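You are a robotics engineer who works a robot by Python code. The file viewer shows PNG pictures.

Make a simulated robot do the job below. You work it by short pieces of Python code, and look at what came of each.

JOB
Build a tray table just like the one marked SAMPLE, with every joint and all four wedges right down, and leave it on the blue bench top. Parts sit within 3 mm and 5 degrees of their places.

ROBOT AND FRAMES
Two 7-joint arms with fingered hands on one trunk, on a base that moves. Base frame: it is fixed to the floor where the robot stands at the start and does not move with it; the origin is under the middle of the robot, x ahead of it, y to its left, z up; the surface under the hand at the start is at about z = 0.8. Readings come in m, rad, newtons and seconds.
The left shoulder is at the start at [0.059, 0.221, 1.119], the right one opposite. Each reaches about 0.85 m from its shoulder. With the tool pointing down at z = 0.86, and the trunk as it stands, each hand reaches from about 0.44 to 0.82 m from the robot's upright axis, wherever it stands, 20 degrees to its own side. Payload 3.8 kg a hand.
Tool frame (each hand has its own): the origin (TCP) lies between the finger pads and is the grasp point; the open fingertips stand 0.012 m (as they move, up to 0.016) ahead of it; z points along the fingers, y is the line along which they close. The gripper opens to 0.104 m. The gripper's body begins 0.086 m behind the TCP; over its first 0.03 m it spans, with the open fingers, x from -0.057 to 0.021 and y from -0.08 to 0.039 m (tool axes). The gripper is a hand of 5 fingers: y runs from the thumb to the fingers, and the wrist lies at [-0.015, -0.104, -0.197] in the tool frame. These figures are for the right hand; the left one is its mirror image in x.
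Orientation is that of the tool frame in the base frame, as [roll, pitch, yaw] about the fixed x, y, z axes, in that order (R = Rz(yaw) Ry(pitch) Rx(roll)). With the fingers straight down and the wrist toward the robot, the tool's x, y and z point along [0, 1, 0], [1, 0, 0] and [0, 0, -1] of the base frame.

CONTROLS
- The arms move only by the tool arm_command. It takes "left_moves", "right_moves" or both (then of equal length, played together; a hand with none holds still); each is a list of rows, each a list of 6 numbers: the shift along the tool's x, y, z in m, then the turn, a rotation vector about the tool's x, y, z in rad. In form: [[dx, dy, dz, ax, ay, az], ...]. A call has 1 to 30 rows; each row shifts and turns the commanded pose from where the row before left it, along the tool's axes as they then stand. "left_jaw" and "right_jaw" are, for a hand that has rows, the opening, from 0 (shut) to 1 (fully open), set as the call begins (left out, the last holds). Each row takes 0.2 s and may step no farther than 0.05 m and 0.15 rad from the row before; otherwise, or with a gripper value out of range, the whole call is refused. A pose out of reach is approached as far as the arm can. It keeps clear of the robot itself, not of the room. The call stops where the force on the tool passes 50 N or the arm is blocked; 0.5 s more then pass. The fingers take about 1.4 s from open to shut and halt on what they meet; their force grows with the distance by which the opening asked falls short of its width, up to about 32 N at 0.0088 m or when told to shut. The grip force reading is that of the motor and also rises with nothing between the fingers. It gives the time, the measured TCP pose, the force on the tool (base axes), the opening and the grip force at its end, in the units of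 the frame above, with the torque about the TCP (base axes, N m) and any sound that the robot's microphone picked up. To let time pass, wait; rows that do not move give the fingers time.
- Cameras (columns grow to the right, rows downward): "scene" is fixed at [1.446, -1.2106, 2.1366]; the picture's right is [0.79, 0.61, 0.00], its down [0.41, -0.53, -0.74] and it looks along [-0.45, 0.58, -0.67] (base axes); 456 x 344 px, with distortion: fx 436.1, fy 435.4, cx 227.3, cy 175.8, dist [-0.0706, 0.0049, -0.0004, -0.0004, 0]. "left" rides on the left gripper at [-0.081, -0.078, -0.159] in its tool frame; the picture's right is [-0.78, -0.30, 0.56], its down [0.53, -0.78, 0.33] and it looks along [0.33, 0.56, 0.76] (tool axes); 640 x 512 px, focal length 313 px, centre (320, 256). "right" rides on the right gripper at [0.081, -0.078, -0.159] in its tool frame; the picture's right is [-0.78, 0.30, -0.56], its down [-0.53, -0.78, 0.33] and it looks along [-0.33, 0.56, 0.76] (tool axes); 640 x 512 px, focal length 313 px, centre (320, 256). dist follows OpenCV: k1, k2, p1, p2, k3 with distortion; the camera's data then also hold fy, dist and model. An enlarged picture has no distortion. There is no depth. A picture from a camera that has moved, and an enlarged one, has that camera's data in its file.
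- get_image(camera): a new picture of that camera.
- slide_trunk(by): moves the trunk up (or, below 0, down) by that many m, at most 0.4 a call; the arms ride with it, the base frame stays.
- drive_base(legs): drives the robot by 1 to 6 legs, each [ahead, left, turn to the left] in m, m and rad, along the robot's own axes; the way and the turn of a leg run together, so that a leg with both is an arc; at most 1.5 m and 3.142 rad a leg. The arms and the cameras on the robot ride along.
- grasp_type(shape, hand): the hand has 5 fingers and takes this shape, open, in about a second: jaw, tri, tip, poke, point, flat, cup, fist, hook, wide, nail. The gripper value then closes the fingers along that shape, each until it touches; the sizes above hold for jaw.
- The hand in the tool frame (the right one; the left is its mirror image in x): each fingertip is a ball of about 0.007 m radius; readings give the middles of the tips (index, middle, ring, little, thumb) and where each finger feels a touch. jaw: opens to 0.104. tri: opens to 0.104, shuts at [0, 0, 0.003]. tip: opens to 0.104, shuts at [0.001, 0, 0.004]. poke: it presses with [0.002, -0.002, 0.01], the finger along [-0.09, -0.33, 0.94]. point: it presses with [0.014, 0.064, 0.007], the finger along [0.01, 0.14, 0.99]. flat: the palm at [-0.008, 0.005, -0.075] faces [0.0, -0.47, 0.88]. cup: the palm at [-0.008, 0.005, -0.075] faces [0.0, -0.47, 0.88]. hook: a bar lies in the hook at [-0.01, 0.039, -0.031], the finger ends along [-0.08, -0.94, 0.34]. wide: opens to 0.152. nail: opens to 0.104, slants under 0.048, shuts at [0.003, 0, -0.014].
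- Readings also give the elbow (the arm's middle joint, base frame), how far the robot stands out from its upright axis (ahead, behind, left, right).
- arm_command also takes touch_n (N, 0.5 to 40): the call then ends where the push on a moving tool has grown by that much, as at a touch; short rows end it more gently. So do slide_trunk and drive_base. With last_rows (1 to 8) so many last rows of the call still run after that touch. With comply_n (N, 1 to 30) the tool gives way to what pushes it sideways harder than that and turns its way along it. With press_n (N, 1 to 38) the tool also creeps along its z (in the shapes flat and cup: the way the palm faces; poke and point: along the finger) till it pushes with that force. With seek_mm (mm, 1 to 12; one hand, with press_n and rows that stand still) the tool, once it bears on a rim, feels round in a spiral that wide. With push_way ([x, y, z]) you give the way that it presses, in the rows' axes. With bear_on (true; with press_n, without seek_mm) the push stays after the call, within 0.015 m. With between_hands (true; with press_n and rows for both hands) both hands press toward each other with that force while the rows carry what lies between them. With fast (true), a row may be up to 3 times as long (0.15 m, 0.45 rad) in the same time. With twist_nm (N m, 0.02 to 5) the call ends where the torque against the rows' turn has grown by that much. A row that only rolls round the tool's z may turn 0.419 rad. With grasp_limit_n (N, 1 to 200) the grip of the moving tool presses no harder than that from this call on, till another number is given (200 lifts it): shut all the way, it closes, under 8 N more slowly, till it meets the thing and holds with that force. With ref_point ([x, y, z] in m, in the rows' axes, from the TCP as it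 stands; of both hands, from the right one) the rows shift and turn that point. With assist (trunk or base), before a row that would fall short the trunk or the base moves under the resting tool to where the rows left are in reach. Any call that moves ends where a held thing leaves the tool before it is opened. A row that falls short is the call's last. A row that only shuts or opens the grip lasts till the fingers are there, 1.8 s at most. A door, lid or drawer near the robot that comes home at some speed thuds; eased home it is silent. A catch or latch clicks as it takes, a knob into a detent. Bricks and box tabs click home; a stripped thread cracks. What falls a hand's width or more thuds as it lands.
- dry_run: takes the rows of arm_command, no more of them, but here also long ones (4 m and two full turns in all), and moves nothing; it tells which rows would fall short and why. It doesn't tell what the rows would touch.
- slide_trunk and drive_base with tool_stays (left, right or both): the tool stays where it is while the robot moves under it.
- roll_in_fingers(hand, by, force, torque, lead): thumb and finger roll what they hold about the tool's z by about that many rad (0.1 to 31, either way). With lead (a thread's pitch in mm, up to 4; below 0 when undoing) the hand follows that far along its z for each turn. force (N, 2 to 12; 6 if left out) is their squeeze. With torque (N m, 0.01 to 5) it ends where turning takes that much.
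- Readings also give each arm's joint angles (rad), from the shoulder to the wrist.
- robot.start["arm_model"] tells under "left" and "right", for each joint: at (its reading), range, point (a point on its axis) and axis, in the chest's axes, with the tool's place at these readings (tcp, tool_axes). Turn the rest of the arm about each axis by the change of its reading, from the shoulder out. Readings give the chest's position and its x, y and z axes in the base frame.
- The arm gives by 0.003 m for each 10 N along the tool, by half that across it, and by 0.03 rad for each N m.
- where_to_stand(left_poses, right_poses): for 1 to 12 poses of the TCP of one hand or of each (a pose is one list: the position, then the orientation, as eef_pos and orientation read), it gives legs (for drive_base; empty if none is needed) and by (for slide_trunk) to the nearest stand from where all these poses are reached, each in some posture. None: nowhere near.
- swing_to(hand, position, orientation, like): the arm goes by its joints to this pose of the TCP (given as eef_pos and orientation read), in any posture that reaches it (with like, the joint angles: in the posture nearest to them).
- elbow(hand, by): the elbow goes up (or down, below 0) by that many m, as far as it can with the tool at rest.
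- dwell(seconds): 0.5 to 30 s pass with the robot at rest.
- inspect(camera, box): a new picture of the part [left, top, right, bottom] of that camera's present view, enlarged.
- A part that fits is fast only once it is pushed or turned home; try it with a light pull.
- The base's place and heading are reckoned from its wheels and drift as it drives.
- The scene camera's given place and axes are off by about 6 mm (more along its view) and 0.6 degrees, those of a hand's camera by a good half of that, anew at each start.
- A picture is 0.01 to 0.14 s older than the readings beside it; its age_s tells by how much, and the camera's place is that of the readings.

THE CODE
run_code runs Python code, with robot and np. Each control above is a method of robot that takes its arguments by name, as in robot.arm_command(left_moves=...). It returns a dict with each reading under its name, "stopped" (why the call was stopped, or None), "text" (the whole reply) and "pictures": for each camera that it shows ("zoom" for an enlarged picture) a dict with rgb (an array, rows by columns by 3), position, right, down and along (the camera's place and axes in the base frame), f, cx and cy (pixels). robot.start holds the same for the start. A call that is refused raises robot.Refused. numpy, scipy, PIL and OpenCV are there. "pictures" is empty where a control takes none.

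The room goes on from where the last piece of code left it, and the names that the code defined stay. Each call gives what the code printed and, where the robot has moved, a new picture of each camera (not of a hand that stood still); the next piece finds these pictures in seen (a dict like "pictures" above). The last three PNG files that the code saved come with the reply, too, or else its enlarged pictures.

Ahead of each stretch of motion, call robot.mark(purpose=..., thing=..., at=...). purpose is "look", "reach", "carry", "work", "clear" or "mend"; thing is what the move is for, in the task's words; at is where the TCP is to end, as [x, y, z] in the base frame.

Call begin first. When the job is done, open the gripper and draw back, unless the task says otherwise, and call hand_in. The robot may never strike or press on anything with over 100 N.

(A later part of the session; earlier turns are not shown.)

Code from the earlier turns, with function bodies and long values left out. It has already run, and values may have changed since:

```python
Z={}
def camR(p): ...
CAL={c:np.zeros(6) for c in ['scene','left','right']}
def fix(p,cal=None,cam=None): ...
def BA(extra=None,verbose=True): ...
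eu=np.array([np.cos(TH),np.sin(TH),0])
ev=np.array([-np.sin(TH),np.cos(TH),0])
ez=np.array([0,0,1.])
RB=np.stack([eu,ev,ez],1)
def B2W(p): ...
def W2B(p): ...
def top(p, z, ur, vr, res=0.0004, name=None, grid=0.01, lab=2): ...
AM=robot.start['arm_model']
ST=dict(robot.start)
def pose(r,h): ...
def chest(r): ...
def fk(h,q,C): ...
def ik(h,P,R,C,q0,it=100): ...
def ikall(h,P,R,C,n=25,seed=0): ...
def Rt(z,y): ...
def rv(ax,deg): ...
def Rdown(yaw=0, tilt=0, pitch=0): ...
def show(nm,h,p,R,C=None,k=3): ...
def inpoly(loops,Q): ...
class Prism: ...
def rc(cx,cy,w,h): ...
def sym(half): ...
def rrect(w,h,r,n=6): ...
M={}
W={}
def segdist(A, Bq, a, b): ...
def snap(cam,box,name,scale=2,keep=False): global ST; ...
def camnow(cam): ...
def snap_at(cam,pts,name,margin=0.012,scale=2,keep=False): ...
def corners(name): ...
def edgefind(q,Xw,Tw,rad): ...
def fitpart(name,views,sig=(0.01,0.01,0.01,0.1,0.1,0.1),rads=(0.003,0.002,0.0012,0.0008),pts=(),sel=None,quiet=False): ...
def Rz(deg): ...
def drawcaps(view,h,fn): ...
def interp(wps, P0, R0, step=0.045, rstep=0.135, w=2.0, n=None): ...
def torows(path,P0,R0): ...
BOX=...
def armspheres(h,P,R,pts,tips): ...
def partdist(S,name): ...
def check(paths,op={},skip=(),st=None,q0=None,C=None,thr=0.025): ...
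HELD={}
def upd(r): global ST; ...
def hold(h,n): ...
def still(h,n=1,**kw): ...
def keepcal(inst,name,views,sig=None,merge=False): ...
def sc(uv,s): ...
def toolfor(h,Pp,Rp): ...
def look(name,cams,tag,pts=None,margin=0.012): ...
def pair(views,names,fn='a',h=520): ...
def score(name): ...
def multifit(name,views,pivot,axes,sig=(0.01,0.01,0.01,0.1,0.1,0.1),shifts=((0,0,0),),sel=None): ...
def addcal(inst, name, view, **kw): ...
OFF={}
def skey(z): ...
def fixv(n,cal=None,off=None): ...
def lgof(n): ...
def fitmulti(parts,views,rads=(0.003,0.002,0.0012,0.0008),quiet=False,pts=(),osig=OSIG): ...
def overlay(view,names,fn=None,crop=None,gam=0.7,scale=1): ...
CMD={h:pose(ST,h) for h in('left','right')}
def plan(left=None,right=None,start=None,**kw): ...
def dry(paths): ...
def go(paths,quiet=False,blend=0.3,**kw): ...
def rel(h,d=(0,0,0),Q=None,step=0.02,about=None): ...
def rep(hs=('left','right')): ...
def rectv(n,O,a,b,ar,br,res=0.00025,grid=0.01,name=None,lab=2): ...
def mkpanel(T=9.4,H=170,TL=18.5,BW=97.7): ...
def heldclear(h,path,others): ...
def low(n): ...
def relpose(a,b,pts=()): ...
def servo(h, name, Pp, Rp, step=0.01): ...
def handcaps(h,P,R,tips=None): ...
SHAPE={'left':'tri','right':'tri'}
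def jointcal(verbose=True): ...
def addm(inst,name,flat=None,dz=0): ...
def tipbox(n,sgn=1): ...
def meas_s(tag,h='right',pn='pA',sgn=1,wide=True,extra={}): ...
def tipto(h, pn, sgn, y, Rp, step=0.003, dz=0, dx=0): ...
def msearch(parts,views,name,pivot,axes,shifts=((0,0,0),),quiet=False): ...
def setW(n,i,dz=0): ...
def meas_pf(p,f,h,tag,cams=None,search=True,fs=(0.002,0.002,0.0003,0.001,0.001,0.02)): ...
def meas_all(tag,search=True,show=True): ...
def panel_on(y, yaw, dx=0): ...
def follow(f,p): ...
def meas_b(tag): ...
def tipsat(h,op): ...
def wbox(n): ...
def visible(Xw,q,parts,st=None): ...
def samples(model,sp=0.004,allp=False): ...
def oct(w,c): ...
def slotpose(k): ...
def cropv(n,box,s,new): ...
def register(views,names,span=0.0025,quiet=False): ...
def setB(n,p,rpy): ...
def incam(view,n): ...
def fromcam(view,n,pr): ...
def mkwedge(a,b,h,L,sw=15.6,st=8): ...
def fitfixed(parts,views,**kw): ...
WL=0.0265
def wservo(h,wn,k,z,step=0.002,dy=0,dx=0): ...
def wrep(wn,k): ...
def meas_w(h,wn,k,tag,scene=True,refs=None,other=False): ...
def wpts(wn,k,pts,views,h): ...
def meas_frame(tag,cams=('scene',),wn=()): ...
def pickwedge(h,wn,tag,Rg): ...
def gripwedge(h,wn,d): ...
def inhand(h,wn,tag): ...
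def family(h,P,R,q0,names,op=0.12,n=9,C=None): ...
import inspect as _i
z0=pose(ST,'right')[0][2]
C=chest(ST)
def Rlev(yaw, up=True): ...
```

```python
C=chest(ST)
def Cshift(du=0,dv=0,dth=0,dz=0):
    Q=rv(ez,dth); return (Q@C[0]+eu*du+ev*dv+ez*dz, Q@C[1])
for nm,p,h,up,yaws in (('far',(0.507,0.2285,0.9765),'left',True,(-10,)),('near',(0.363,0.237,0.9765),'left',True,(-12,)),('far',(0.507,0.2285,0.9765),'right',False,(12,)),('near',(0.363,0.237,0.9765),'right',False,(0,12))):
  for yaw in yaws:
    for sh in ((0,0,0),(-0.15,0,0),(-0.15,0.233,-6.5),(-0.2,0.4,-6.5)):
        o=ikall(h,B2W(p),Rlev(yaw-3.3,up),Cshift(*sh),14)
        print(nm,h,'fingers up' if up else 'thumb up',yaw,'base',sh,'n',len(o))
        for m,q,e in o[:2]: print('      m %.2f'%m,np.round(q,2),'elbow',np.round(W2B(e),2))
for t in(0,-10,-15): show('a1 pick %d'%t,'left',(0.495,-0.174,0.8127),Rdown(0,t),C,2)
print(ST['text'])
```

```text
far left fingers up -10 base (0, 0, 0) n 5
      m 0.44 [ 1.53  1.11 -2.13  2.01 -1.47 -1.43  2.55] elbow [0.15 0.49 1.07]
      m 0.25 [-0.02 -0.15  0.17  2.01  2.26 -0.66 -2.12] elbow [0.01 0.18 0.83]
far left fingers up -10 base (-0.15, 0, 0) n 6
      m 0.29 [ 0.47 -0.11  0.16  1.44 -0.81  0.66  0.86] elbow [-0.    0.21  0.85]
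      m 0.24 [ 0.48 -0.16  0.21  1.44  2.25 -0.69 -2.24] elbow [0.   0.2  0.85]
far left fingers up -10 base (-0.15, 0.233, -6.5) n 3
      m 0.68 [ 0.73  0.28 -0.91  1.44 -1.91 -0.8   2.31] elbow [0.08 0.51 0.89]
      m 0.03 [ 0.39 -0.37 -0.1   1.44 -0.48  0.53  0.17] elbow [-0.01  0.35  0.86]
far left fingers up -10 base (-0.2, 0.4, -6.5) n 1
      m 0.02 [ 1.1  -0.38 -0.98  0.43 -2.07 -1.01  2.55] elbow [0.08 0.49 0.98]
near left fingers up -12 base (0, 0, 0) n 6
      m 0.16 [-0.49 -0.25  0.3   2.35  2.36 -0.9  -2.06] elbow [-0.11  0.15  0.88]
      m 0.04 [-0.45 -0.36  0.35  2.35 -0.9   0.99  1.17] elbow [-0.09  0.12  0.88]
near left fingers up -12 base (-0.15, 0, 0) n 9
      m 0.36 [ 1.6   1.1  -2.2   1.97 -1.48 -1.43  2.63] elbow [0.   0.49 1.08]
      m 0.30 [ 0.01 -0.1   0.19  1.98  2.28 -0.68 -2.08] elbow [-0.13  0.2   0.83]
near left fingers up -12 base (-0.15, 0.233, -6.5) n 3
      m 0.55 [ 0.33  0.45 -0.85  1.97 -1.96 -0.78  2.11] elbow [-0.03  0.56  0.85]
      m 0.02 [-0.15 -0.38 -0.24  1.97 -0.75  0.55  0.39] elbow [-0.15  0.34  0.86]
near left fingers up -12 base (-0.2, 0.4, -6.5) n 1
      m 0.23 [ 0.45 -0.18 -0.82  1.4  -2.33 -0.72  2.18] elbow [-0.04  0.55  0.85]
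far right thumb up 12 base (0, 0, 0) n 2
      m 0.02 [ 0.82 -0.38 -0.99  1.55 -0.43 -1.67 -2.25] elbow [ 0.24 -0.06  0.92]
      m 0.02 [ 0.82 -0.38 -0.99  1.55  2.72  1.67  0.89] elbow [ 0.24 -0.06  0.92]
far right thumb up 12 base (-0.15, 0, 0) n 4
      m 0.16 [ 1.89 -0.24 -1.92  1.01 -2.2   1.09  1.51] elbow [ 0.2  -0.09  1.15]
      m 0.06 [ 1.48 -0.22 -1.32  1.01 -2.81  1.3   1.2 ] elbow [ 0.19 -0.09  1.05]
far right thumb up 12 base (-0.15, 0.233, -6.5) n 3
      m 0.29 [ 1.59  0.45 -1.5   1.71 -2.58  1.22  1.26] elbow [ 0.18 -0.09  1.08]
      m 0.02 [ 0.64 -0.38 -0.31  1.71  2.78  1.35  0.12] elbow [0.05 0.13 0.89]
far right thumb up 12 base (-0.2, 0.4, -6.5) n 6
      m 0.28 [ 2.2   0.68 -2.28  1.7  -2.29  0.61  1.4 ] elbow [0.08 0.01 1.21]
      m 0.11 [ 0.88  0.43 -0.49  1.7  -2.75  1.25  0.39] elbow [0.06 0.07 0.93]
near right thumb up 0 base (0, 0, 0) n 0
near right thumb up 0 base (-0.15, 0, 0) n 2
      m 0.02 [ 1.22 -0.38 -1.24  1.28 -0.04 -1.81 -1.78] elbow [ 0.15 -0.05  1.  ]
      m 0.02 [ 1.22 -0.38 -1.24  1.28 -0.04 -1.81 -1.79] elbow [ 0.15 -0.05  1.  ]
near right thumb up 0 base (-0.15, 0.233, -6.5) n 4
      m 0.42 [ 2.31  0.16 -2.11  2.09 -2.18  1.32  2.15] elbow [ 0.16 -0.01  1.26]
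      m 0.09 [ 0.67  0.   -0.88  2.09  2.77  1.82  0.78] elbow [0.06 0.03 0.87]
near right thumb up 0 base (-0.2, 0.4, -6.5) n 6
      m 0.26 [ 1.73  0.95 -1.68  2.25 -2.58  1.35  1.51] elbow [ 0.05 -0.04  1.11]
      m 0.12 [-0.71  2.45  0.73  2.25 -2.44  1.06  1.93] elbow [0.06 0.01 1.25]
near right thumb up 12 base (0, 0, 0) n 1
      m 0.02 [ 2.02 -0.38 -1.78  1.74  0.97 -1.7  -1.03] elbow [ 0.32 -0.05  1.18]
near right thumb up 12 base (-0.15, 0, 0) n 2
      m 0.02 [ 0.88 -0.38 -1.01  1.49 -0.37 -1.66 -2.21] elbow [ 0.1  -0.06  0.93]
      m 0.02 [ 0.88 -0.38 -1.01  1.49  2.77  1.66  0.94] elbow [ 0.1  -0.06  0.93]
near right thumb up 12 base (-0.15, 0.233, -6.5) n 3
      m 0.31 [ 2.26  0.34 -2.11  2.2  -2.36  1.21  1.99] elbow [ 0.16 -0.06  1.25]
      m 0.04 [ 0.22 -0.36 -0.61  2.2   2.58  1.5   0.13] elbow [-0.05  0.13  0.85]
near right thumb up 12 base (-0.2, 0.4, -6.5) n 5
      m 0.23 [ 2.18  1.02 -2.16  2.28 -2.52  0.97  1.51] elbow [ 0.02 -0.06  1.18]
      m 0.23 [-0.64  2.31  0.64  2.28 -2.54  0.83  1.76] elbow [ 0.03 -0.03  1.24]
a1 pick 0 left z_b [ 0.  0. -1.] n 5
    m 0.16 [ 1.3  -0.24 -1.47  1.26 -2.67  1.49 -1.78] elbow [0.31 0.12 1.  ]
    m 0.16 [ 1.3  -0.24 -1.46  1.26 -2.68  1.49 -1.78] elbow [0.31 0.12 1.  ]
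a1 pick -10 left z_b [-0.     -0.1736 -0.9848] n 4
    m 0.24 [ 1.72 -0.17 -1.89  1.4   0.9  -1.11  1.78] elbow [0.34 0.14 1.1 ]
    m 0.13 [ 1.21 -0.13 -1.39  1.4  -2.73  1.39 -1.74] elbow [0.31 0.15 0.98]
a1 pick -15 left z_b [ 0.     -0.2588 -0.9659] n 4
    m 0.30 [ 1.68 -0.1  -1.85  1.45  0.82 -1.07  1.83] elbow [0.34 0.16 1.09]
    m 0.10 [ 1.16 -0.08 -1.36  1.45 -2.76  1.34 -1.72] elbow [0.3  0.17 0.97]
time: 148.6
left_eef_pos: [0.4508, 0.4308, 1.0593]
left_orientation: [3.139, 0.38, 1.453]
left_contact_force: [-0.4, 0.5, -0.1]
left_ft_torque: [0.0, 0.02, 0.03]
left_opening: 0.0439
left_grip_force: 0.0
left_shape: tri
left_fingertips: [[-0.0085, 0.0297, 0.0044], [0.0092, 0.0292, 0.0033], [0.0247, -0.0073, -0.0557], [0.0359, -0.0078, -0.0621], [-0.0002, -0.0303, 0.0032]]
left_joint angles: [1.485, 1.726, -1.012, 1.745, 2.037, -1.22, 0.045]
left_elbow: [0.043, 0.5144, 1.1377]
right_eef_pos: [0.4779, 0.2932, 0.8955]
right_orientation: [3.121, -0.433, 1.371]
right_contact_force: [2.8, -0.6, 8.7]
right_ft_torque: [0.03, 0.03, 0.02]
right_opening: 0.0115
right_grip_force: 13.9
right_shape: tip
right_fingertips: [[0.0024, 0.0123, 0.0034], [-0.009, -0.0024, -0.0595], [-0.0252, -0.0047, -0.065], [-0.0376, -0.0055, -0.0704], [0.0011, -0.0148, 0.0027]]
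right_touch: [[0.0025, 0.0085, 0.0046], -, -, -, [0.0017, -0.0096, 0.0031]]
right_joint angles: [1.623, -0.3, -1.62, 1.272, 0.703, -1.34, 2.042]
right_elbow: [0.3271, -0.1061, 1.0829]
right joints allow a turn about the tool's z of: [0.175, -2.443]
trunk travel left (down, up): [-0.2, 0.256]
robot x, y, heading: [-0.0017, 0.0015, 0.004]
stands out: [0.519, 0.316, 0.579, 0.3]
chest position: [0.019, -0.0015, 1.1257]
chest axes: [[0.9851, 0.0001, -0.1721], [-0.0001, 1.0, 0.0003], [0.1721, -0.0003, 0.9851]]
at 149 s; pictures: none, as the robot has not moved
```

```python
SP,SR=slotpose(2); W['w3']=(W['w3'][0],SP.copy(),SR.copy())
Pr,Rr=CMD['right']
SH0=dict(SHAPE); SHAPE['left']='tip'
RgL=Rdown(0,-25)
PgL=W['w1'][1]+ez*0.0152+ev*0.0038-eu*0.0003
P1=Pr+ez*0.004
Rwait=Rdown(0,8)
wr=[(P1+ez*0.03-ev*0.02,Rr,0.015),(B2W((0.435,0.27,1.02)),Rr,0.035),(B2W((0.43,0.17,1.075)),Rr),(B2W((0.42,0.0,1.075)),Rdown(0,20)),(B2W((0.40,-0.30,1.0)),Rwait),(B2W((0.40,-0.385,0.93)),Rwait,0.035)]
wl=[(B2W((0.40,0.47,1.075)),CMD['left'][1],0.003),(B2W((0.44,0.35,1.085)),RgL,0.04),(B2W((0.50,0.10,1.075)),RgL),(B2W((0.60,-0.04,0.98)),RgL),(PgL+ez*0.032,RgL,0.03)]
pr_=plan(right=wr,start={'right':(P1,Rr)}); pl_=plan(left=wl)
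print(len(pr_['right']),len(pl_['left']))
pp={'right':pr_['right'],'left':pl_['left']}
N=max(len(v) for v in pp.values()); pp={h:v+[v[-1]]*(N-len(v)) for h,v in pp.items()}
q=check(pp,{'right':0.3,'left':0.3},skip=('w3',),thr=0.04)
q2=check({'left':[(PgL,RgL)]},{'left':0.3},q0=q,thr=0.04)
print(W2B(fk('left',q2['left'],C)[2][3]))
family('left',PgL,RgL,q2['left'],['pB','pA','sample','box'],op=0.3,n=5)
```

```text
24 25
rows 25 ikerr {'right': np.float64(0.0099), 'left': np.float64(0.0002)} margin {'right': 0.02, 'left': 0.45} {'right': [1.44, 2.19, -1.36, 2.33, 1.6, -0.77, 0.34], 'left': [1.48, 0.15, -1.39, 1.25, 0.9, -0.95, 1.22]}
  close: {('left', 'rack'): (0.035, 'i', 24), ('left', 'pB'): (0.022, 'forearm', 24), ('left', 'w1'): (0.018, 'i', 24), ('left', 'w2'): (0.027, 'i', 24), ('right', 'pA'): (0.005, 'th', 0), ('right', 'str'): (0.009, 'th', 0)}
rows 1 ikerr {'left': np.float64(0.0)} margin {'left': 0.54} {'left': [1.44, 0.14, -1.41, 1.22, 0.86, -0.89, 1.23]}
  close: {('left', 'rack'): (0.003, 'i', 0), ('left', 'pB'): (-0.004, 'forearm', 0), ('left', 'w1'): (0.006, 'i', 0), ('left', 'w2'): (0.016, 'i', 0)}
[0.3107 0.268  1.0349]
(-4, [0.28, 0.23, 0.96], [1.11, -0.01, -0.91, 1.22, 0.52, -1.1, 0.94], {'pB': -0.023, 'pA': 0.095, 'sample': 0.159, 'box': 0.16})
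(-3, [0.29, 0.24, 0.98], [1.18, 0.05, -1.03, 1.22, 0.61, -1.06, 1.02], {'pB': -0.021, 'pA': 0.078, 'sample': 0.159, 'box': 0.156})
(-2, [0.3, 0.25, 0.99], [1.26, 0.09, -1.16, 1.22, 0.7, -1.01, 1.09], {'pB': -0.017, 'pA': 0.064, 'sample': 0.156, 'box': 0.152})
(-1, [0.3, 0.26, 1.01], [1.35, 0.12, -1.28, 1.22, 0.78, -0.95, 1.16], {'pB': -0.011, 'pA': 0.055, 'sample': 0.153, 'box': 0.15})
(0, [0.31, 0.27, 1.03], [1.44, 0.14, -1.41, 1.22, 0.86, -0.89, 1.23], {'pB': -0.004, 'pA': 0.053, 'sample': 0.151, 'box': 0.148})
(0, [0.31, 0.27, 1.03], [1.44, 0.14, -1.41, 1.22, 0.86, -0.89, 1.23], {'pB': -0.004, 'pA': 0.053, 'sample': 0.151, 'box': 0.148})
(1, [0.32, 0.27, 1.06], [1.53, 0.15, -1.54, 1.22, 0.95, -0.83, 1.3], {'pB': 0.002, 'pA': 0.059, 'sample': 0.149, 'box': 0.147})
(2, [0.32, 0.27, 1.08], [1.62, 0.14, -1.67, 1.22, 1.03, -0.76, 1.36], {'pB': 0.008, 'pA': 0.072, 'sample': 0.148, 'box': 0.148})
(3, [0.32, 0.27, 1.1], [1.71, 0.13, -1.8, 1.22, 1.11, -0.69, 1.42], {'pB': 0.013, 'pA': 0.089, 'sample': 0.148, 'box': 0.15})
(4, [0.32, 0.26, 1.12], [1.79, 0.1, -1.93, 1.22, 1.19, -0.62, 1.47], {'pB': 0.019, 'pA': 0.109, 'sample': 0.149, 'box': 0.153})
at 149 s; pictures: none, as the robot has not moved
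```

```python
def swivel(h,P,R,q0,dz,C):
    # walk the null space till the elbow has risen by dz
    q,_=ik(h,P,R,C,q0); z0=fk(h,q,C)[2][3][2]
    for i in range(200):
        p,r,pts,ax=fk(h,q,C)
        if (pts[3][2]-z0-dz)*np.sign(dz)>=0: break
        J=np.r_[np.cross(ax,p-pts).T,ax.T]; nv=np.linalg.svd(J)[2][-1]
        d=fk(h,q+0.01*nv,C)[2][3][2]-pts[3][2]
        if abs(d)<1e-5: break
        q,_=ik(h,P,R,C,q+0.04*nv*np.sign(d)*np.sign(dz))
    return q
Pl,Rl=CMD['left']
for dzt,dze in((0,0.1),(0,0.16),(0.1,0),(0.1,0.08),(0.15,0)):
    Cc=Cshift(dz=dzt); q0=swivel('left',Pl,Rl,ST['left_joint angles'],dze,Cc) if dze else ik('left',Pl,Rl,Cc,ST['left_joint angles'])[0]
    print('trunk',dzt,'elbow',dze,np.round(q0,2),W2B(fk('left',q0,Cc)[2][3]))
    q=check({'left':pl_['left']+[(PgL,RgL)]},{'left':0.3},q0={'left':q0,'right':[1.44,2.19,-1.36,2.33,1.6,-0.77,0.34]},C=Cc,thr=0.05)
    print('   elbow',W2B(fk('left',q['left'],Cc)[2][3]))
```

```text
trunk 0 elbow 0.1 [ 0.6   2.05 -0.46  1.74  2.51 -0.95 -0.22] [-0.024   0.4851  1.2421]
rows 26 ikerr {'left': np.float64(0.1423)} margin {'left': 0.02} {'left': [-1.13, 2.55, 1.08, 1.84, 0.93, -0.49, 1.76]}
  close: {('left', 'bench'): (0.041, 'i', 25), ('left', 'rack'): (0.003, 'i', 25), ('left', 'pB'): (0.024, 'wrist', 25), ('left', 'w1'): (0.006, 'i', 25), ('left', 'w2'): (0.016, 'i', 25)}
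   elbow [0.2661 0.3945 1.1732]
trunk 0 elbow 0.16 [ 0.39  2.28 -0.48  1.74  2.9  -0.85 -0.49] [-0.0071  0.452   1.3005]
rows 26 ikerr {'left': np.float64(0.1819)} margin {'left': 0.02} {'left': [-1.13, 2.55, 0.86, 1.77, 2.84, 0.18, -0.21]}
  close: {('left', 'bench'): (0.041, 'i', 25), ('left', 'rack'): (0.003, 'i', 25), ('left', 'pB'): (0.037, 'palm', 25), ('left', 'w1'): (0.006, 'i', 25), ('left', 'w2'): (0.016, 'i', 25)}
   elbow [0.2652 0.3975 1.1675]
trunk 0.1 elbow 0 [ 1.38  1.79 -1.22  1.81  2.09 -0.94 -0.1 ] [-0.0295  0.5106  1.2417]
rows 26 ikerr {'left': np.float64(0.0002)} margin {'left': 0.36} {'left': [1.27, 0.07, -1.44, 1.04, 0.75, -0.72, 1.2]}
  close: {('left', 'bench'): (0.041, 'i', 25), ('left', 'rack'): (0.003, 'i', 25), ('left', 'pB'): (0.013, 'forearm', 25), ('left', 'w1'): (0.006, 'i', 25), ('left', 'w2'): (0.016, 'i', 25)}
   elbow [0.2954 0.2454 1.0896]
trunk 0.1 elbow 0.08 [ 0.55  2.   -0.64  1.81  2.53 -0.72 -0.37] [-0.0139  0.4945  1.3249]
rows 26 ikerr {'left': np.float64(0.1849)} margin {'left': 0.02} {'left': [-1.13, 2.55, 0.92, 1.88, 0.63, -0.43, 2.04]}
  close: {('left', 'bench'): (0.041, 'i', 25), ('left', 'rack'): (0.003, 'i', 25), ('left', 'pB'): (0.037, 'palm', 25), ('left', 'w1'): (0.006, 'i', 25), ('left', 'w2'): (0.016, 'i', 25)}
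   elbow [0.2655 0.3966 1.2689]
trunk 0.15 elbow 0 [ 1.34  1.77 -1.32  1.8   2.11 -0.81 -0.18] [-0.0256  0.5117  1.2881]
rows 26 ikerr {'left': np.float64(0.0002)} margin {'left': 0.36} {'left': [1.21, 0.0, -1.47, 0.88, 0.73, -0.6, 1.17]}
  close: {('left', 'bench'): (0.041, 'i', 25), ('left', 'rack'): (0.003, 'i', 25), ('left', 'pB'): (0.022, 'forearm', 25), ('left', 'w1'): (0.006, 'i', 25), ('left', 'w2'): (0.016, 'i', 25)}
   elbow [0.2875 0.2243 1.1232]
at 149 s; pictures: none, as the robot has not moved
```

```python
Phi=PgL+ez*0.085-eu*0.01
wl=[(B2W((0.40,0.47,1.07)),CMD['left'][1],0.003),(B2W((0.44,0.35,1.085)),RgL,0.04),(B2W((0.50,0.10,1.075)),RgL),(B2W((0.585,-0.03,1.0)),RgL),(Phi,RgL,0.035)]
pl_=plan(left=wl); qR=[1.44,2.19,-1.36,2.33,1.6,-0.77,0.34]
q=check(pl_,{'left':0.3},q0={'right':qR},thr=0.06); print(W2B(fk('left',q['left'],C)[2][3]))
for dze in(0.10,0.14):
    q1=swivel('left',Phi,RgL,q['left'],dze,C); print('--',dze,np.round(q1,2),W2B(fk('left',q1,C)[2][3]))
    qq={'left':q1,'right':qR}
    Pg2=W['w2'][1]+ez*0.0152+ev*0.0038
    def over(k,z): 
        SP,SR=slotpose(k); return SP+ez*(0.0152+WL+z)+SR[:,1]*0.0038, SR@Rz(0).T@RgL
    seq=[('w1',[(PgL,RgL)]),
     ('k3',[(PgL+ez*0.04,RgL),(B2W((0.52,0.05,1.07)),RgL),(B2W((0.45,0.40,1.085)),RgL),(B2W((0.445,0.41,1.0)),over(3,0)[1]),over(3,0.005),over(3,-0.0265)]),
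     ('w2',[(B2W((0.445,0.42,1.0)),RgL),(B2W((0.45,0.39,1.06)),RgL),(B2W((0.52,0.08,1.06)),RgL),(Pg2+ez*0.05,RgL),(Pg2,RgL)]),
     ('k1',[(Pg2+ez*0.04,RgL),(B2W((0.50,0.08,1.075)),RgL),(B2W((0.43,0.15,1.06)),RgL),(B2W((0.43,0.14,0.98)),RgL),over(1,0.005),over(1,-0.0265)])]
    st={'left':(Phi,RgL)}
    for nm,w in seq:
        p=plan(left=w,start=st); st={'left':p['left'][-1]}; print(nm,end=' '); qq=check(p,{'left':0.2},q0=qq,thr=0.035,skip=('w1','w2')); print('   elbow',W2B(fk('left',qq['left'],C)[2][3]))
```

```text
rows 22 ikerr {'left': np.float64(0.0001)} margin {'left': 0.45} {'left': [1.56, 0.17, -1.35, 1.33, 0.95, -1.05, 1.24]}
  close: {('left', 'pA'): (0.052, 'elbow', 18), ('left', 'pB'): (0.051, 'th', 14)}
[0.3174 0.2789 1.0714]
-- 0.1 [ 1.97  0.15 -1.9   1.33  1.34 -0.72  1.43] [0.317  0.2733 1.1746]
w1 rows 4 ikerr {'left': np.float64(0.0002)} margin {'left': 0.49} {'left': [1.82, 0.09, -1.98, 1.22, 1.22, -0.59, 1.49]}
  close: {('left', 'rack'): (0.003, 'i', 3), ('left', 'pB'): (0.021, 'forearm', 3)}
   elbow [0.3243 0.2572 1.1306]
k3 rows 21 ikerr {'left': np.float64(0.0)} margin {'left': 0.5} {'left': [2.09, 1.6, -2.05, 1.89, 1.9, -0.76, 0.09]}
  close: {('left', 'rack'): (0.014, 'i', 0), ('left', 'pA'): (0.003, 'i', 19), ('left', 'pB'): (0.03, 'forearm', 0), ('left', 'str'): (0.005, 'i', 20), ('left', 'w3'): (0.015, 'i', 20)}
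   elbow [0.02   0.5179 1.1121]
w2 rows 21 ikerr {'left': np.float64(0.0002)} margin {'left': 0.33} {'left': [1.71, -0.07, -1.89, 0.79, 1.51, -0.59, 1.04]}
  close: {('left', 'rack'): (0.003, 'i', 20), ('left', 'pA'): (0.007, 'i', 0), ('left', 'pB'): (0.022, 'forearm', 20), ('left', 'str'): (0.015, 'i', 0), ('left', 'w3'): (0.018, 'i', 0)}
   elbow [0.3253 0.2088 1.1003]
k1 rows 16 ikerr {'left': np.float64(0.0001)} margin {'left': 0.16} {'left': [2.08, 1.08, -2.09, 2.33, 0.96, -0.7, 1.52]}
  close: {('left', 'rack'): (0.014, 'i', 0), ('left', 'pB'): (0.0, 'th', 15), ('left', 'str'): (0.005, 'i', 15), ('left', 'w4'): (0.014, 'i', 15)}
   elbow [0.16   0.4864 1.1582]
-- 0.14 [ 2.12  0.08 -2.11  1.33  1.53 -0.57  1.46] [0.3096 0.2545 1.2123]
w1 rows 4 ikerr {'left': np.float64(0.0)} margin {'left': 0.36} {'left': [1.97, 0.01, -2.21, 1.22, 1.38, -0.45, 1.57]}
  close: {('left', 'rack'): (0.003, 'i', 3), ('left', 'pB'): (0.03, 'forearm', 3)}
   elbow [0.3222 0.2355 1.167 ]
k3 rows 21 ikerr {'left': np.float64(0.0001)} margin {'left': 0.18} {'left': [2.43, 1.61, -2.39, 1.89, 1.89, -0.78, 0.09]}
  close: {('left', 'rack'): (0.014, 'i', 0), ('left', 'pA'): (0.003, 'i', 19), ('left', 'str'): (0.005, 'i', 20), ('left', 'w3'): (0.015, 'i', 20)}
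   elbow [0.0194 0.5177 1.1077]
w2 rows 21 ikerr {'left': np.float64(0.0002)} margin {'left': 0.2} {'left': [1.79, -0.11, -2.08, 0.79, 1.71, -0.51, 1.04]}
  close: {('left', 'rack'): (0.003, 'i', 20), ('left', 'pA'): (0.007, 'i', 0), ('left', 'pB'): (0.029, 'forearm', 20), ('left', 'str'): (0.015, 'i', 0), ('left', 'w3'): (0.018, 'i', 0)}
   elbow [0.3254 0.201  1.118 ]
k1 rows 16 ikerr {'left': np.float64(0.0002)} margin {'left': 0.16} {'left': [2.35, 0.97, -2.38, 2.33, 0.92, -0.57, 1.68]}
  close: {('left', 'rack'): (0.014, 'i', 0), ('left', 'pB'): (0.0, 'th', 15), ('left', 'str'): (0.005, 'i', 15), ('left', 'w4'): (0.014, 'i', 15)}
   elbow [0.1674 0.471  1.2052]
at 149 s; pictures: none, as the robot has not moved
```

```python
SHAPE.update(SH0)
robot.mark(purpose='clear',thing='wedge inside the left panel',at=[float(x) for x in B2W((0.40,-0.385,0.93))])
HELD.pop('right',None)
r=go(plan(right=[rel('right',ez*0.004,step=0.0012)],w=0.01),blend=0,right_jaw=0.3)
snap_at('right',wbox('w3'),'K3o',0.012); overlay('K3o',['w3','str','pA'],'a',scale=0.6)
r=robot.grasp_type(shape='tip',hand='left'); upd(r); SHAPE['left']='tip'; CMD['left']=pose(ST,'left'); rep(['left'])
Pr,Rr=CMD['right']
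wr=[(Pr+ez*0.028-ev*0.022,Rr,0.015),(B2W((0.435,0.255,1.0)),Rr,0.035),(B2W((0.43,0.17,1.07)),Rr),(B2W((0.42,0.0,1.07)),Rdown(0,20)),(B2W((0.41,-0.30,1.0)),Rwait),(B2W((0.405,-0.385,0.93)),Rwait,0.035)]
wl=[(B2W((0.40,0.47,1.07)),CMD['left'][1],0.003),(B2W((0.44,0.35,1.085)),RgL,0.04),(B2W((0.50,0.10,1.075)),RgL),(B2W((0.585,-0.03,1.0)),RgL),(Phi,RgL,0.035)]
pp=plan(left=wl,right=wr)
q=check(pp,{'right':0.3,'left':0.3},skip=('w3',),thr=0.05); dry(pp)
```

```text
right B [0.442  0.3461 0.8951] F [0.5 0.3 0. ] T [-0.03  0.03  0.  ] op 0.0298 grip 0.1 q [ 1.62 -0.3  -1.62  1.27  0.7  -1.34  2.04]
t 151.9 stopped None []
  err right [-0.9 -0.8 -2.5] mm [ 0.26 -0.13  0.02] deg
left B [0.3999 0.4786 1.0589] F [-0.4  0.2  0.9] T [-0.    0.02  0.  ] op 0.1021 grip 0.0 q [ 1.48  1.73 -1.01  1.74  2.04 -1.22  0.04]
t 152.8 stopped None []
rows 24 ikerr {'left': np.float64(0.0001), 'right': np.float64(0.0067)} margin {'left': 0.45, 'right': 0.02} {'left': [1.56, 0.17, -1.35, 1.33, 0.95, -1.05, 1.25], 'right': [1.47, 2.18, -1.38, 2.31, 1.6, -0.79, 0.34]}
  close: {('right', 'pA'): (0.005, 'th', 0), ('right', 'str'): (0.009, 'th', 0)}
DRY right hand would fall short: row 17 (row 17: joint 4 at its end (1 is at the shoulder); short by 0.022 m and 0.017 rad; another posture of the arm reaches the last pose; with assist the robot looks for a place from which the rows are in reach)
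left fingertips at the last pose, as now bent (base frame): [[0.665, -0.157, 0.936], [0.608, -0.122, 0.974], [0.607, -0.102, 0.977], [0.607, -0.089, 0.979], [0.55, -0.143, 0.937]]
right fingertips at the last pose, as now bent (base frame): [[0.383, -0.431, 0.925], [0.356, -0.443, 0.975], [0.35, -0.461, 0.98], [0.347, -0.472, 0.986], [0.336, -0.426, 0.926]]
at 153 s; pictures: scene, right, left, a.png
```

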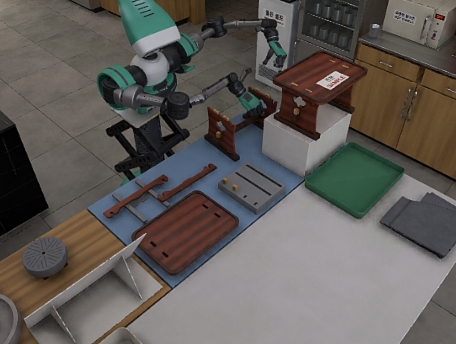

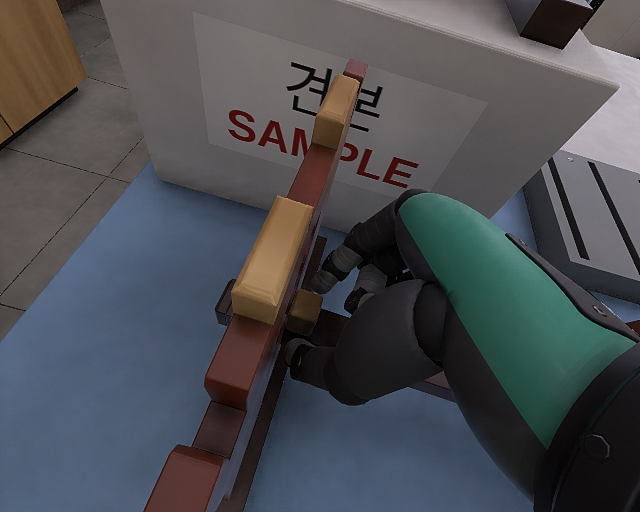

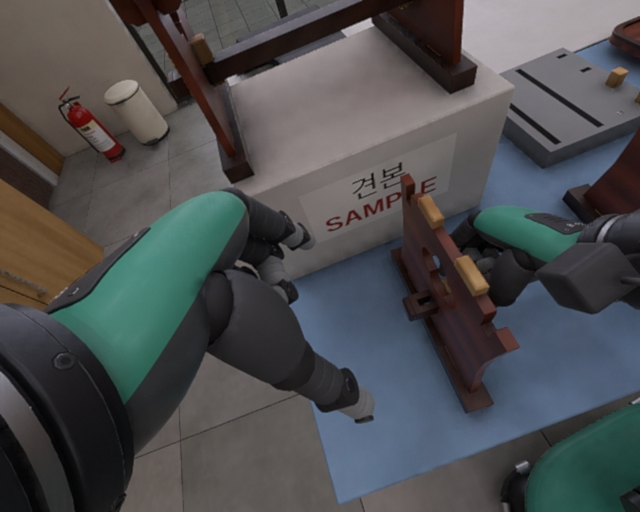

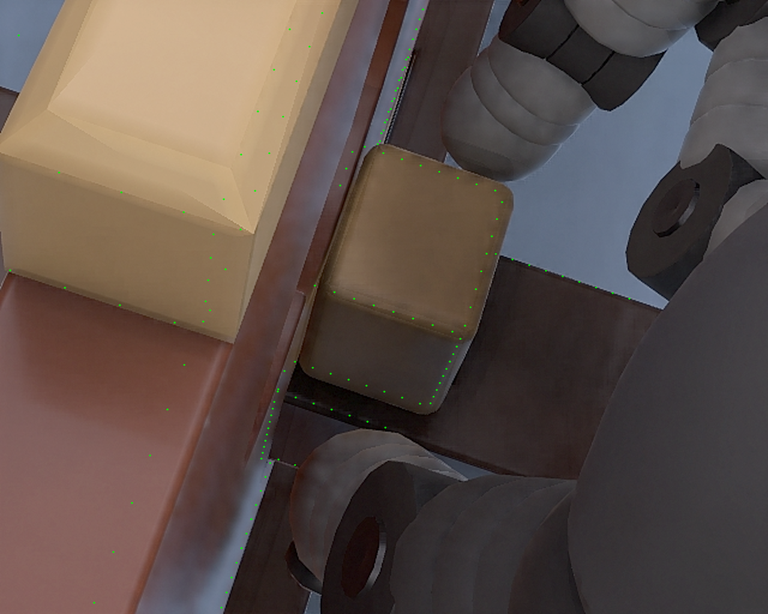

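```python
Pwait=B2W((0.41,-0.385,0.92))
wr=[(Pr+ez*0.028-ev*0.022,Rr,0.015),(B2W((0.435,0.255,1.0)),Rr,0.035),(B2W((0.44,0.17,1.07)),Rr),(B2W((0.48,0.0,1.065)),Rdown(0,20)),(B2W((0.48,-0.25,0.99)),Rwait),(Pwait,Rwait,0.035)]
pp=plan(left=wl,right=wr)
q=check(pp,{'right':0.3,'left':0.3},skip=('w3',),thr=0.06); d=dry(pp)
if 'fall short' not in d['text'].split('\n')[0] or d['text'].startswith('every'):
    robot.mark(purpose='reach',thing='third wedge on the rack (right hand clears toward the aprons)',at=[float(x) for x in Phi])
    r=go(pp,left_jaw=0.3); print('elbow',W2B(ST['left_elbow']))
```

```text
rows 25 ikerr {'left': np.float64(0.0001), 'right': np.float64(0.0002)} margin {'left': 0.45, 'right': 0.11} {'left': [1.56, 0.17, -1.35, 1.33, 0.95, -1.05, 1.25], 'right': [1.48, 2.15, -1.41, 2.3, 1.56, -0.77, 0.35]}
  close: {('left', 'pA'): (0.051, 'elbow', 21), ('left', 'pB'): (0.052, 'th', 17), ('right', 'pA'): (0.005, 'th', 0), ('right', 'pB'): (0.052, 'i', 10), ('right', 'str'): (0.009, 'th', 0)}
DRY every row is in reach
left B [ 0.6212 -0.0782  0.9376] F [ 0.4 -0.1  0.4] T [-0.01 -0.   -0.04] op 0.0303 grip 0.0 q [ 1.56  0.16 -1.35  1.32  0.96 -1.04  1.24]
right B [ 0.4128 -0.3862  0.9194] F [0.5 0.4 0.3] T [-0.01 -0.02 -0.02] op 0.0298 grip 0.1 q [ 1.56  2.14 -1.47  2.29  1.53 -0.81  0.36]
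t 158.4 stopped None []
  err left [ 2.   0.7 -0.2] mm [ 0.13 -0.03  0.17] deg
  err right [ 2.8 -1.2 -0.6] mm [-0.04 -0.09 -0.09] deg
elbow [0.3177 0.2786 1.0714]
at 158 s; pictures: scene, right, left
```

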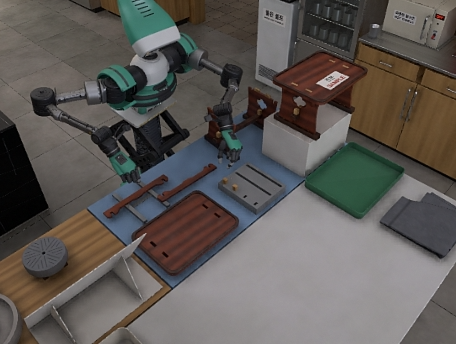

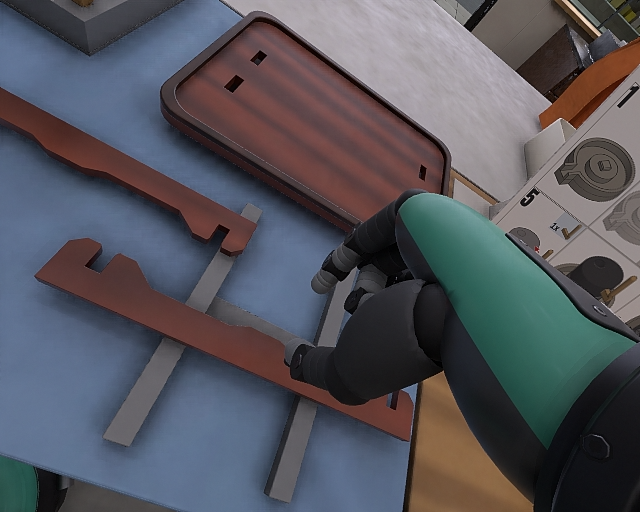

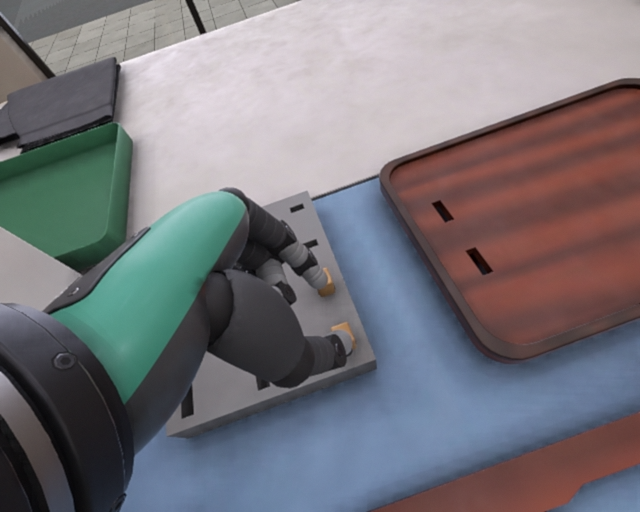

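```python
robot.mark(purpose='reach',thing='third wedge on the rack',at=[float(x) for x in PgL])
r=robot.elbow(hand='left',by=0.13); upd(r); rep(['left']); print('elbow',W2B(ST['left_elbow'])); CMD['left']=pose(ST,'left')
snap('left',[0,0,640,512],'L1f',2); register(['L1f'],['rack','top']); print(OFF[skey(Z['L1f'])]*1000)
p=plan(left=[(PgL+ez*0.03,RgL,0.02)]); check(p,{'left':0.3},thr=0.05); check({'left':p['left']+[(PgL,RgL)]},{'left':0.3},thr=0.05)
overlay('L1f',['rack','top','w1','w2','a1'],'a',scale=0.8)
```

```text
left B [ 0.6213 -0.078   0.9378] F [ 0.4 -0.2  0.8] T [-0.01 -0.02 -0.01] op 0.0303 grip 0.0 q [ 2.09  0.09 -2.07  1.32  1.5  -0.59  1.46]
t 160.0 stopped None []
elbow [0.3114 0.2568 1.2035]
reg ('left', 160.0) 178 [-2.3 -0.8 -6.1  0.5  0.2  0.3]
[-2.2792 -0.7956 -6.107   0.5136  0.1705  0.2605]
rows 5 ikerr {'left': np.float64(0.0001)} margin {'left': 0.43} {'left': [2.0, 0.05, -2.13, 1.26, 1.41, -0.52, 1.51]}
  close: {('left', 'rack'): (0.033, 'i', 4), ('left', 'w1'): (0.017, 'i', 4), ('left', 'w2'): (0.026, 'i', 4)}
rows 6 ikerr {'left': np.float64(0.0001)} margin {'left': 0.4} {'left': [1.95, 0.02, -2.17, 1.23, 1.35, -0.47, 1.56]}
  close: {('left', 'bench'): (0.041, 'i', 5), ('left', 'rack'): (0.003, 'i', 5), ('left', 'pB'): (0.029, 'forearm', 5), ('left', 'w1'): (0.006, 'i', 5), ('left', 'w2'): (0.016, 'i', 5)}
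at 160 s; pictures: scene, a.png
```

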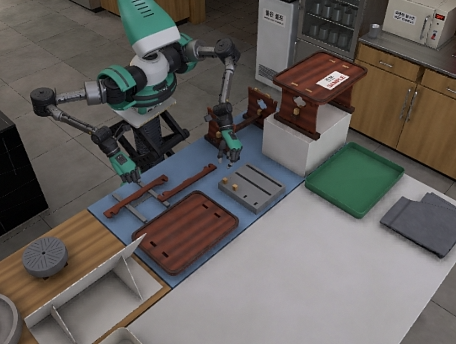

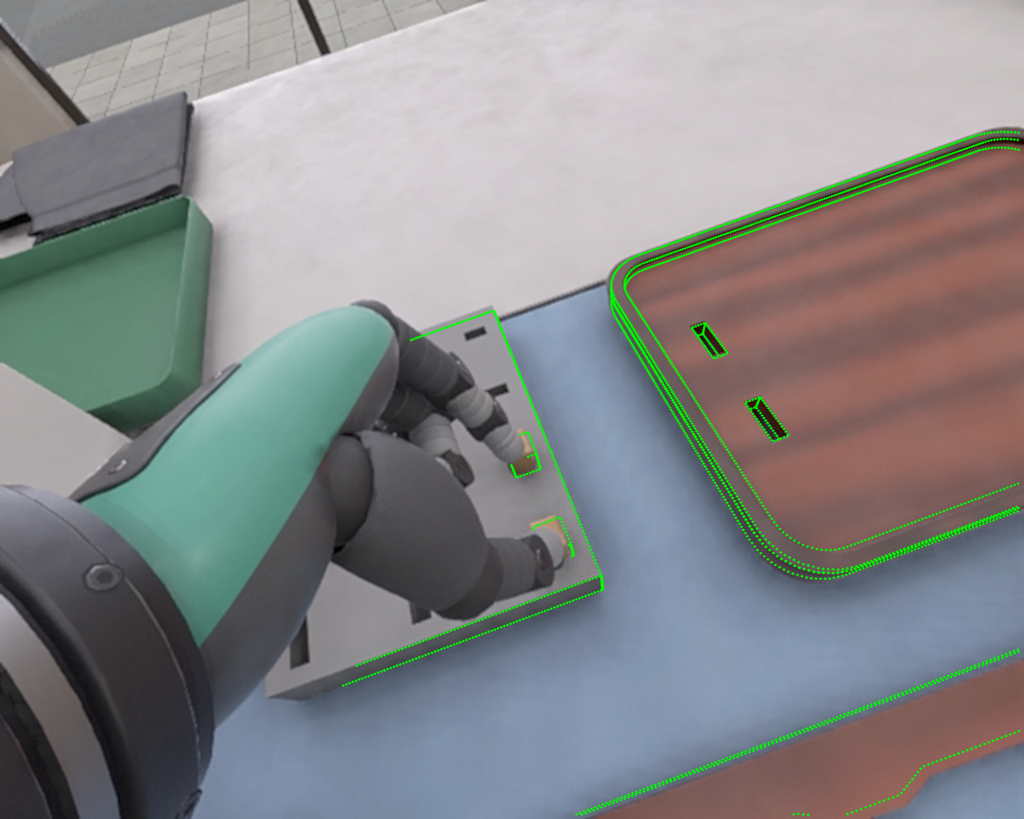

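```python
r=go(plan(left=[(PgL+ez*0.025,RgL,0.02)]))
snap('left',[0,0,640,512],'L2f',2); register(['L2f'],['rack','top'],span=0.004)
snap_at('left',np.r_[wbox('w1'),wbox('w2')],'L2z',0.015)
q=fixv('L2f'); q0=fix(Z['L2f']); print('cam shift B',np.round(RB.T@(q['position']-q0['position'])*1000,1))
pair(['L2f','L2z'],['rack','top','w1','w2','a1'],h=640)
```

```text
left B [ 0.629  -0.0795  0.8783] F [0.2 0.1 0.9] T [ 0.   -0.01 -0.01] op 0.0303 grip 0.1 q [ 1.91  0.09 -2.02  1.26  1.3  -0.59  1.5 ]
t 161.5 stopped None []
  err left [-0.2 -0.6  0.5] mm [0.02 0.02 0.2 ] deg
reg ('left', 161.5) 173 [-0.7  1.4  2.  -0.4  0.3  0.1]
cam shift B [ 0.3  1.1 -2.3]
at 162 s; pictures: scene, left, a.png
```

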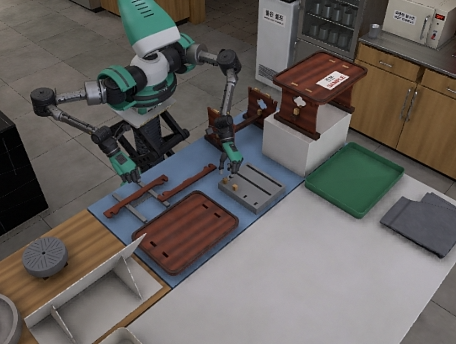

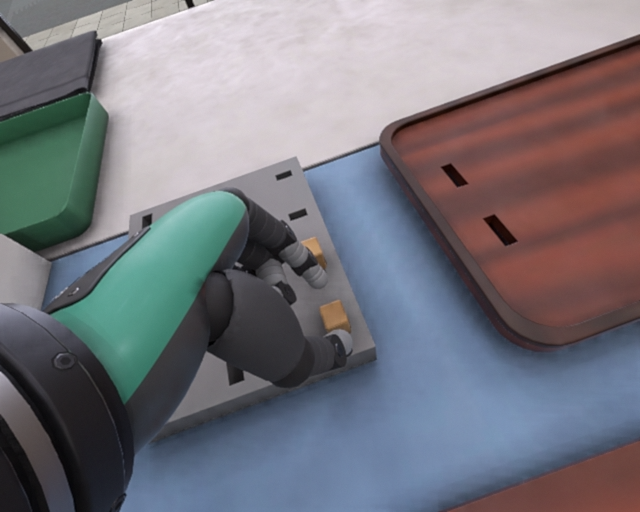

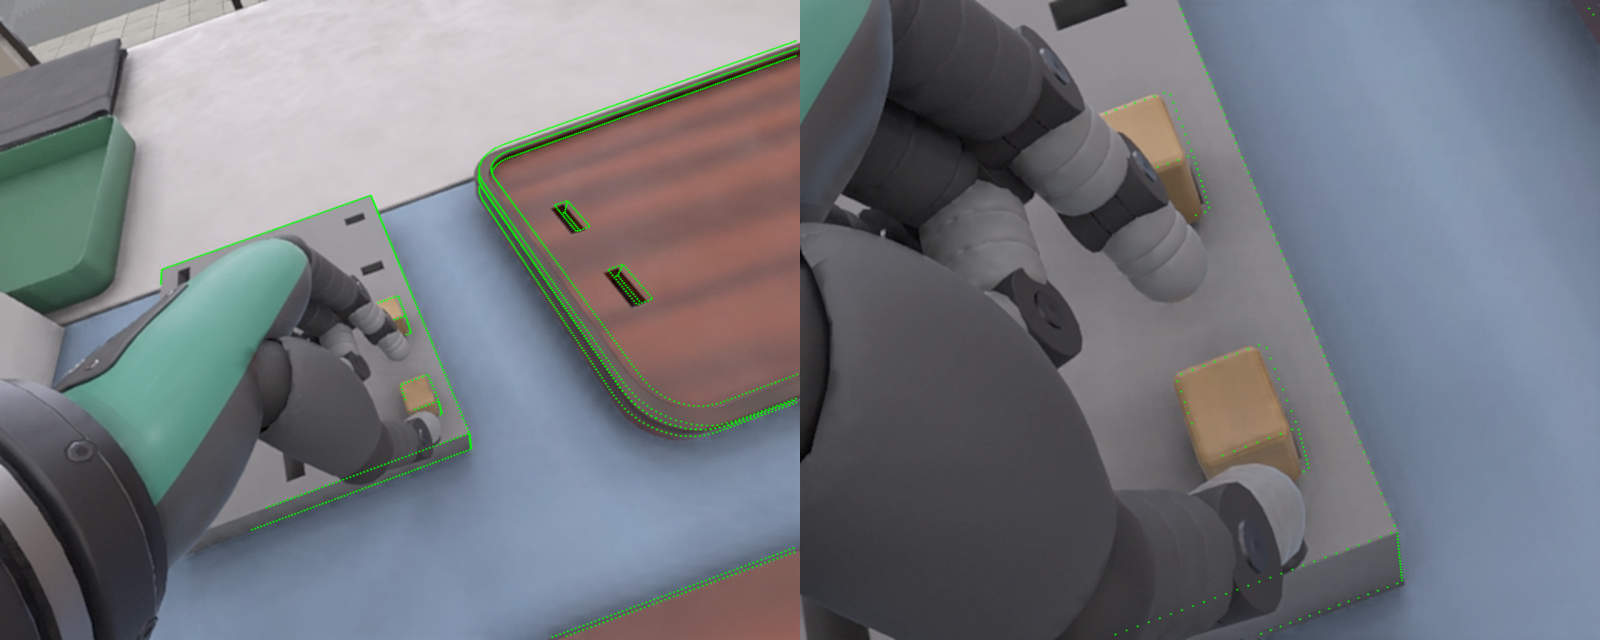

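```python
def pickwedge2(h,wn,tag,Rg,off=0.0042):
    sg=1 if h=='right' else -1
    Pg=W[wn][1]+ez*0.0152-ev*off*sg-eu*0.0003
    go(plan(**{h:[(Pg+ez*0.01,Rg,0.008),(Pg,Rg,0.006)]},w=1.5),**{h+'_jaw':0.3})
    snap_at(h,wbox(wn),tag+'z',0.012); k=skey(Z[tag+'z']); register([tag+'z'],[wn,'rack'],span=0.002)
    q=fixv(tag+'z'); P,R=pose(ST,h)
    Pv=q['position']-(R@(np.array([0.081*sg,-0.078,-0.159]))+camR(Z[tag+'z'])@CAL[h][:3])
    print('TCP-Pg by readings',np.round(RB.T@(P-Pg)*1000,1),'by picture',np.round(RB.T@(Pv-Pg)*1000,1)); overlay(tag+'z',[wn,'rack'],'a',scale=0.6)
    return Pg,0.5*(P+Pv)
W['w1']=(W['w1'][0],W['w1'][1]+ev*0.0005,W['w1'][2])
Pg,Pe=pickwedge2('left','w1','L3',RgL)
print(CAL['left']*1000, CAL['right']*1000)
```

```text
left B [ 0.629  -0.0784  0.8524] F [-0.   0.2  0.7] T [ 0.02  0.04 -0.02] op 0.0303 grip 0.0 q [ 1.86  0.08 -2.03  1.23  1.26 -0.56  1.51]
t 163.2 stopped None []
  err left [-0.3 -0.4 -0.4] mm [ 0.02  0.03 -0.21] deg
reg ('left', 163.2) 52 [-0.   1.2  0.3 -0.  -0.  -0. ]
TCP-Pg by readings [-0.3 -0.4 -0.4] by picture [-2.2  0.  -0.7]
[ 0.0746  3.7616 -2.725   0.6315 -1.6279 -3.1274] [ 2.4  2.6  7.3  2.5 -0.9 -1.7]
at 163 s; pictures: scene, left, a.png
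```

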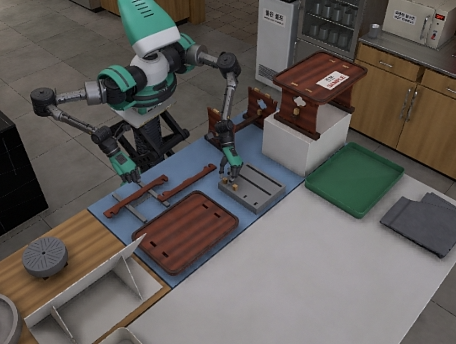

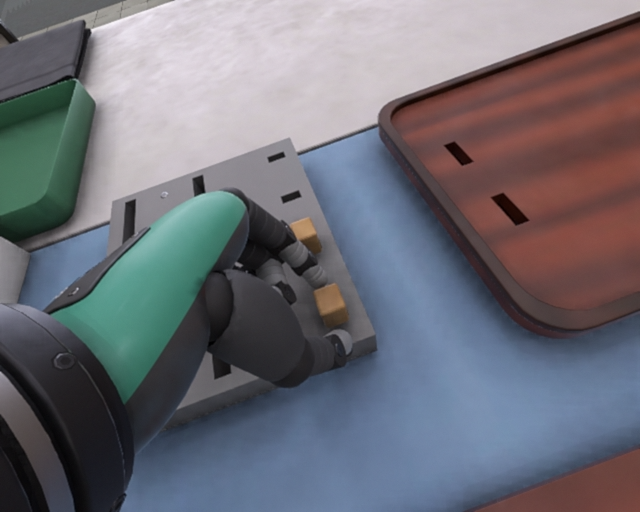

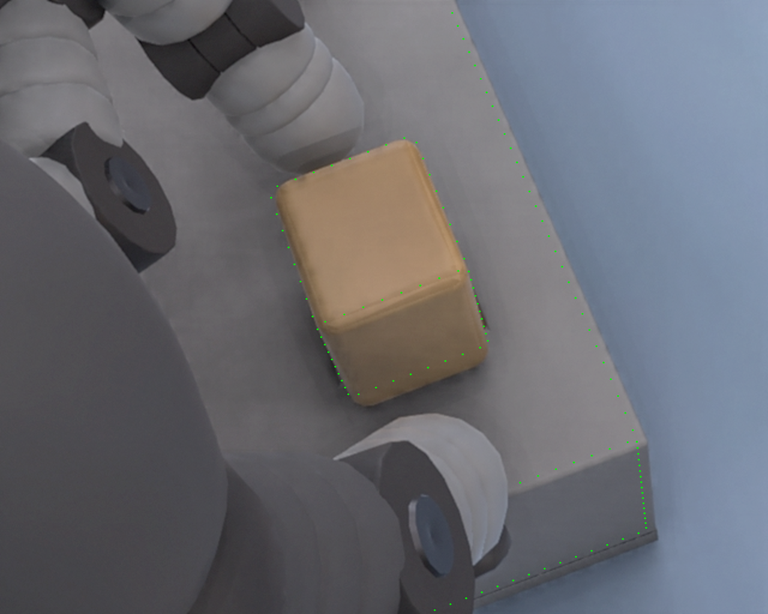

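```python
robot.mark(purpose='carry',thing='third wedge to the slot outside the left panel',at=[float(x) for x in over(3,0.005)[0]])
gripwedge('left','w1',eu*0.001)
inhand('left','w1','L4')
```

```text
left B [ 0.6311 -0.0771  0.8522] F [1.1 1.  0. ] T [-0.02 -0.01 -0.03] op 0.0124 grip 13.5 q [ 1.86  0.08 -2.03  1.22  1.26 -0.56  1.5 ]
t 165.5 stopped None ['left_touch: [[-0.0013, 0.0085, 0.0043], -, -, -, [0.001, -0.0101, 0.002]]']
left B [ 0.6308 -0.0779  0.8925] F [ 1.1 -0.1  0.4] T [-0.01 -0.01  0.02] op 0.0124 grip 14.3 q [ 1.92  0.1  -1.99  1.25  1.34 -0.61  1.44]
t 167.0 stopped None ['left_touch: [[-0.0015, 0.0081, 0.0043], -, -, -, [0.0001, -0.0109, 0.0018]]']
  err left [ 0.7  0.4 -0. ] mm [ 0.01  0.01 -0.06] deg
in hand 50 [ 0.002  -0.0004  0.0153] [ 0.3  0.1 -0.3]
at 167 s; pictures: scene, left, a.png
```

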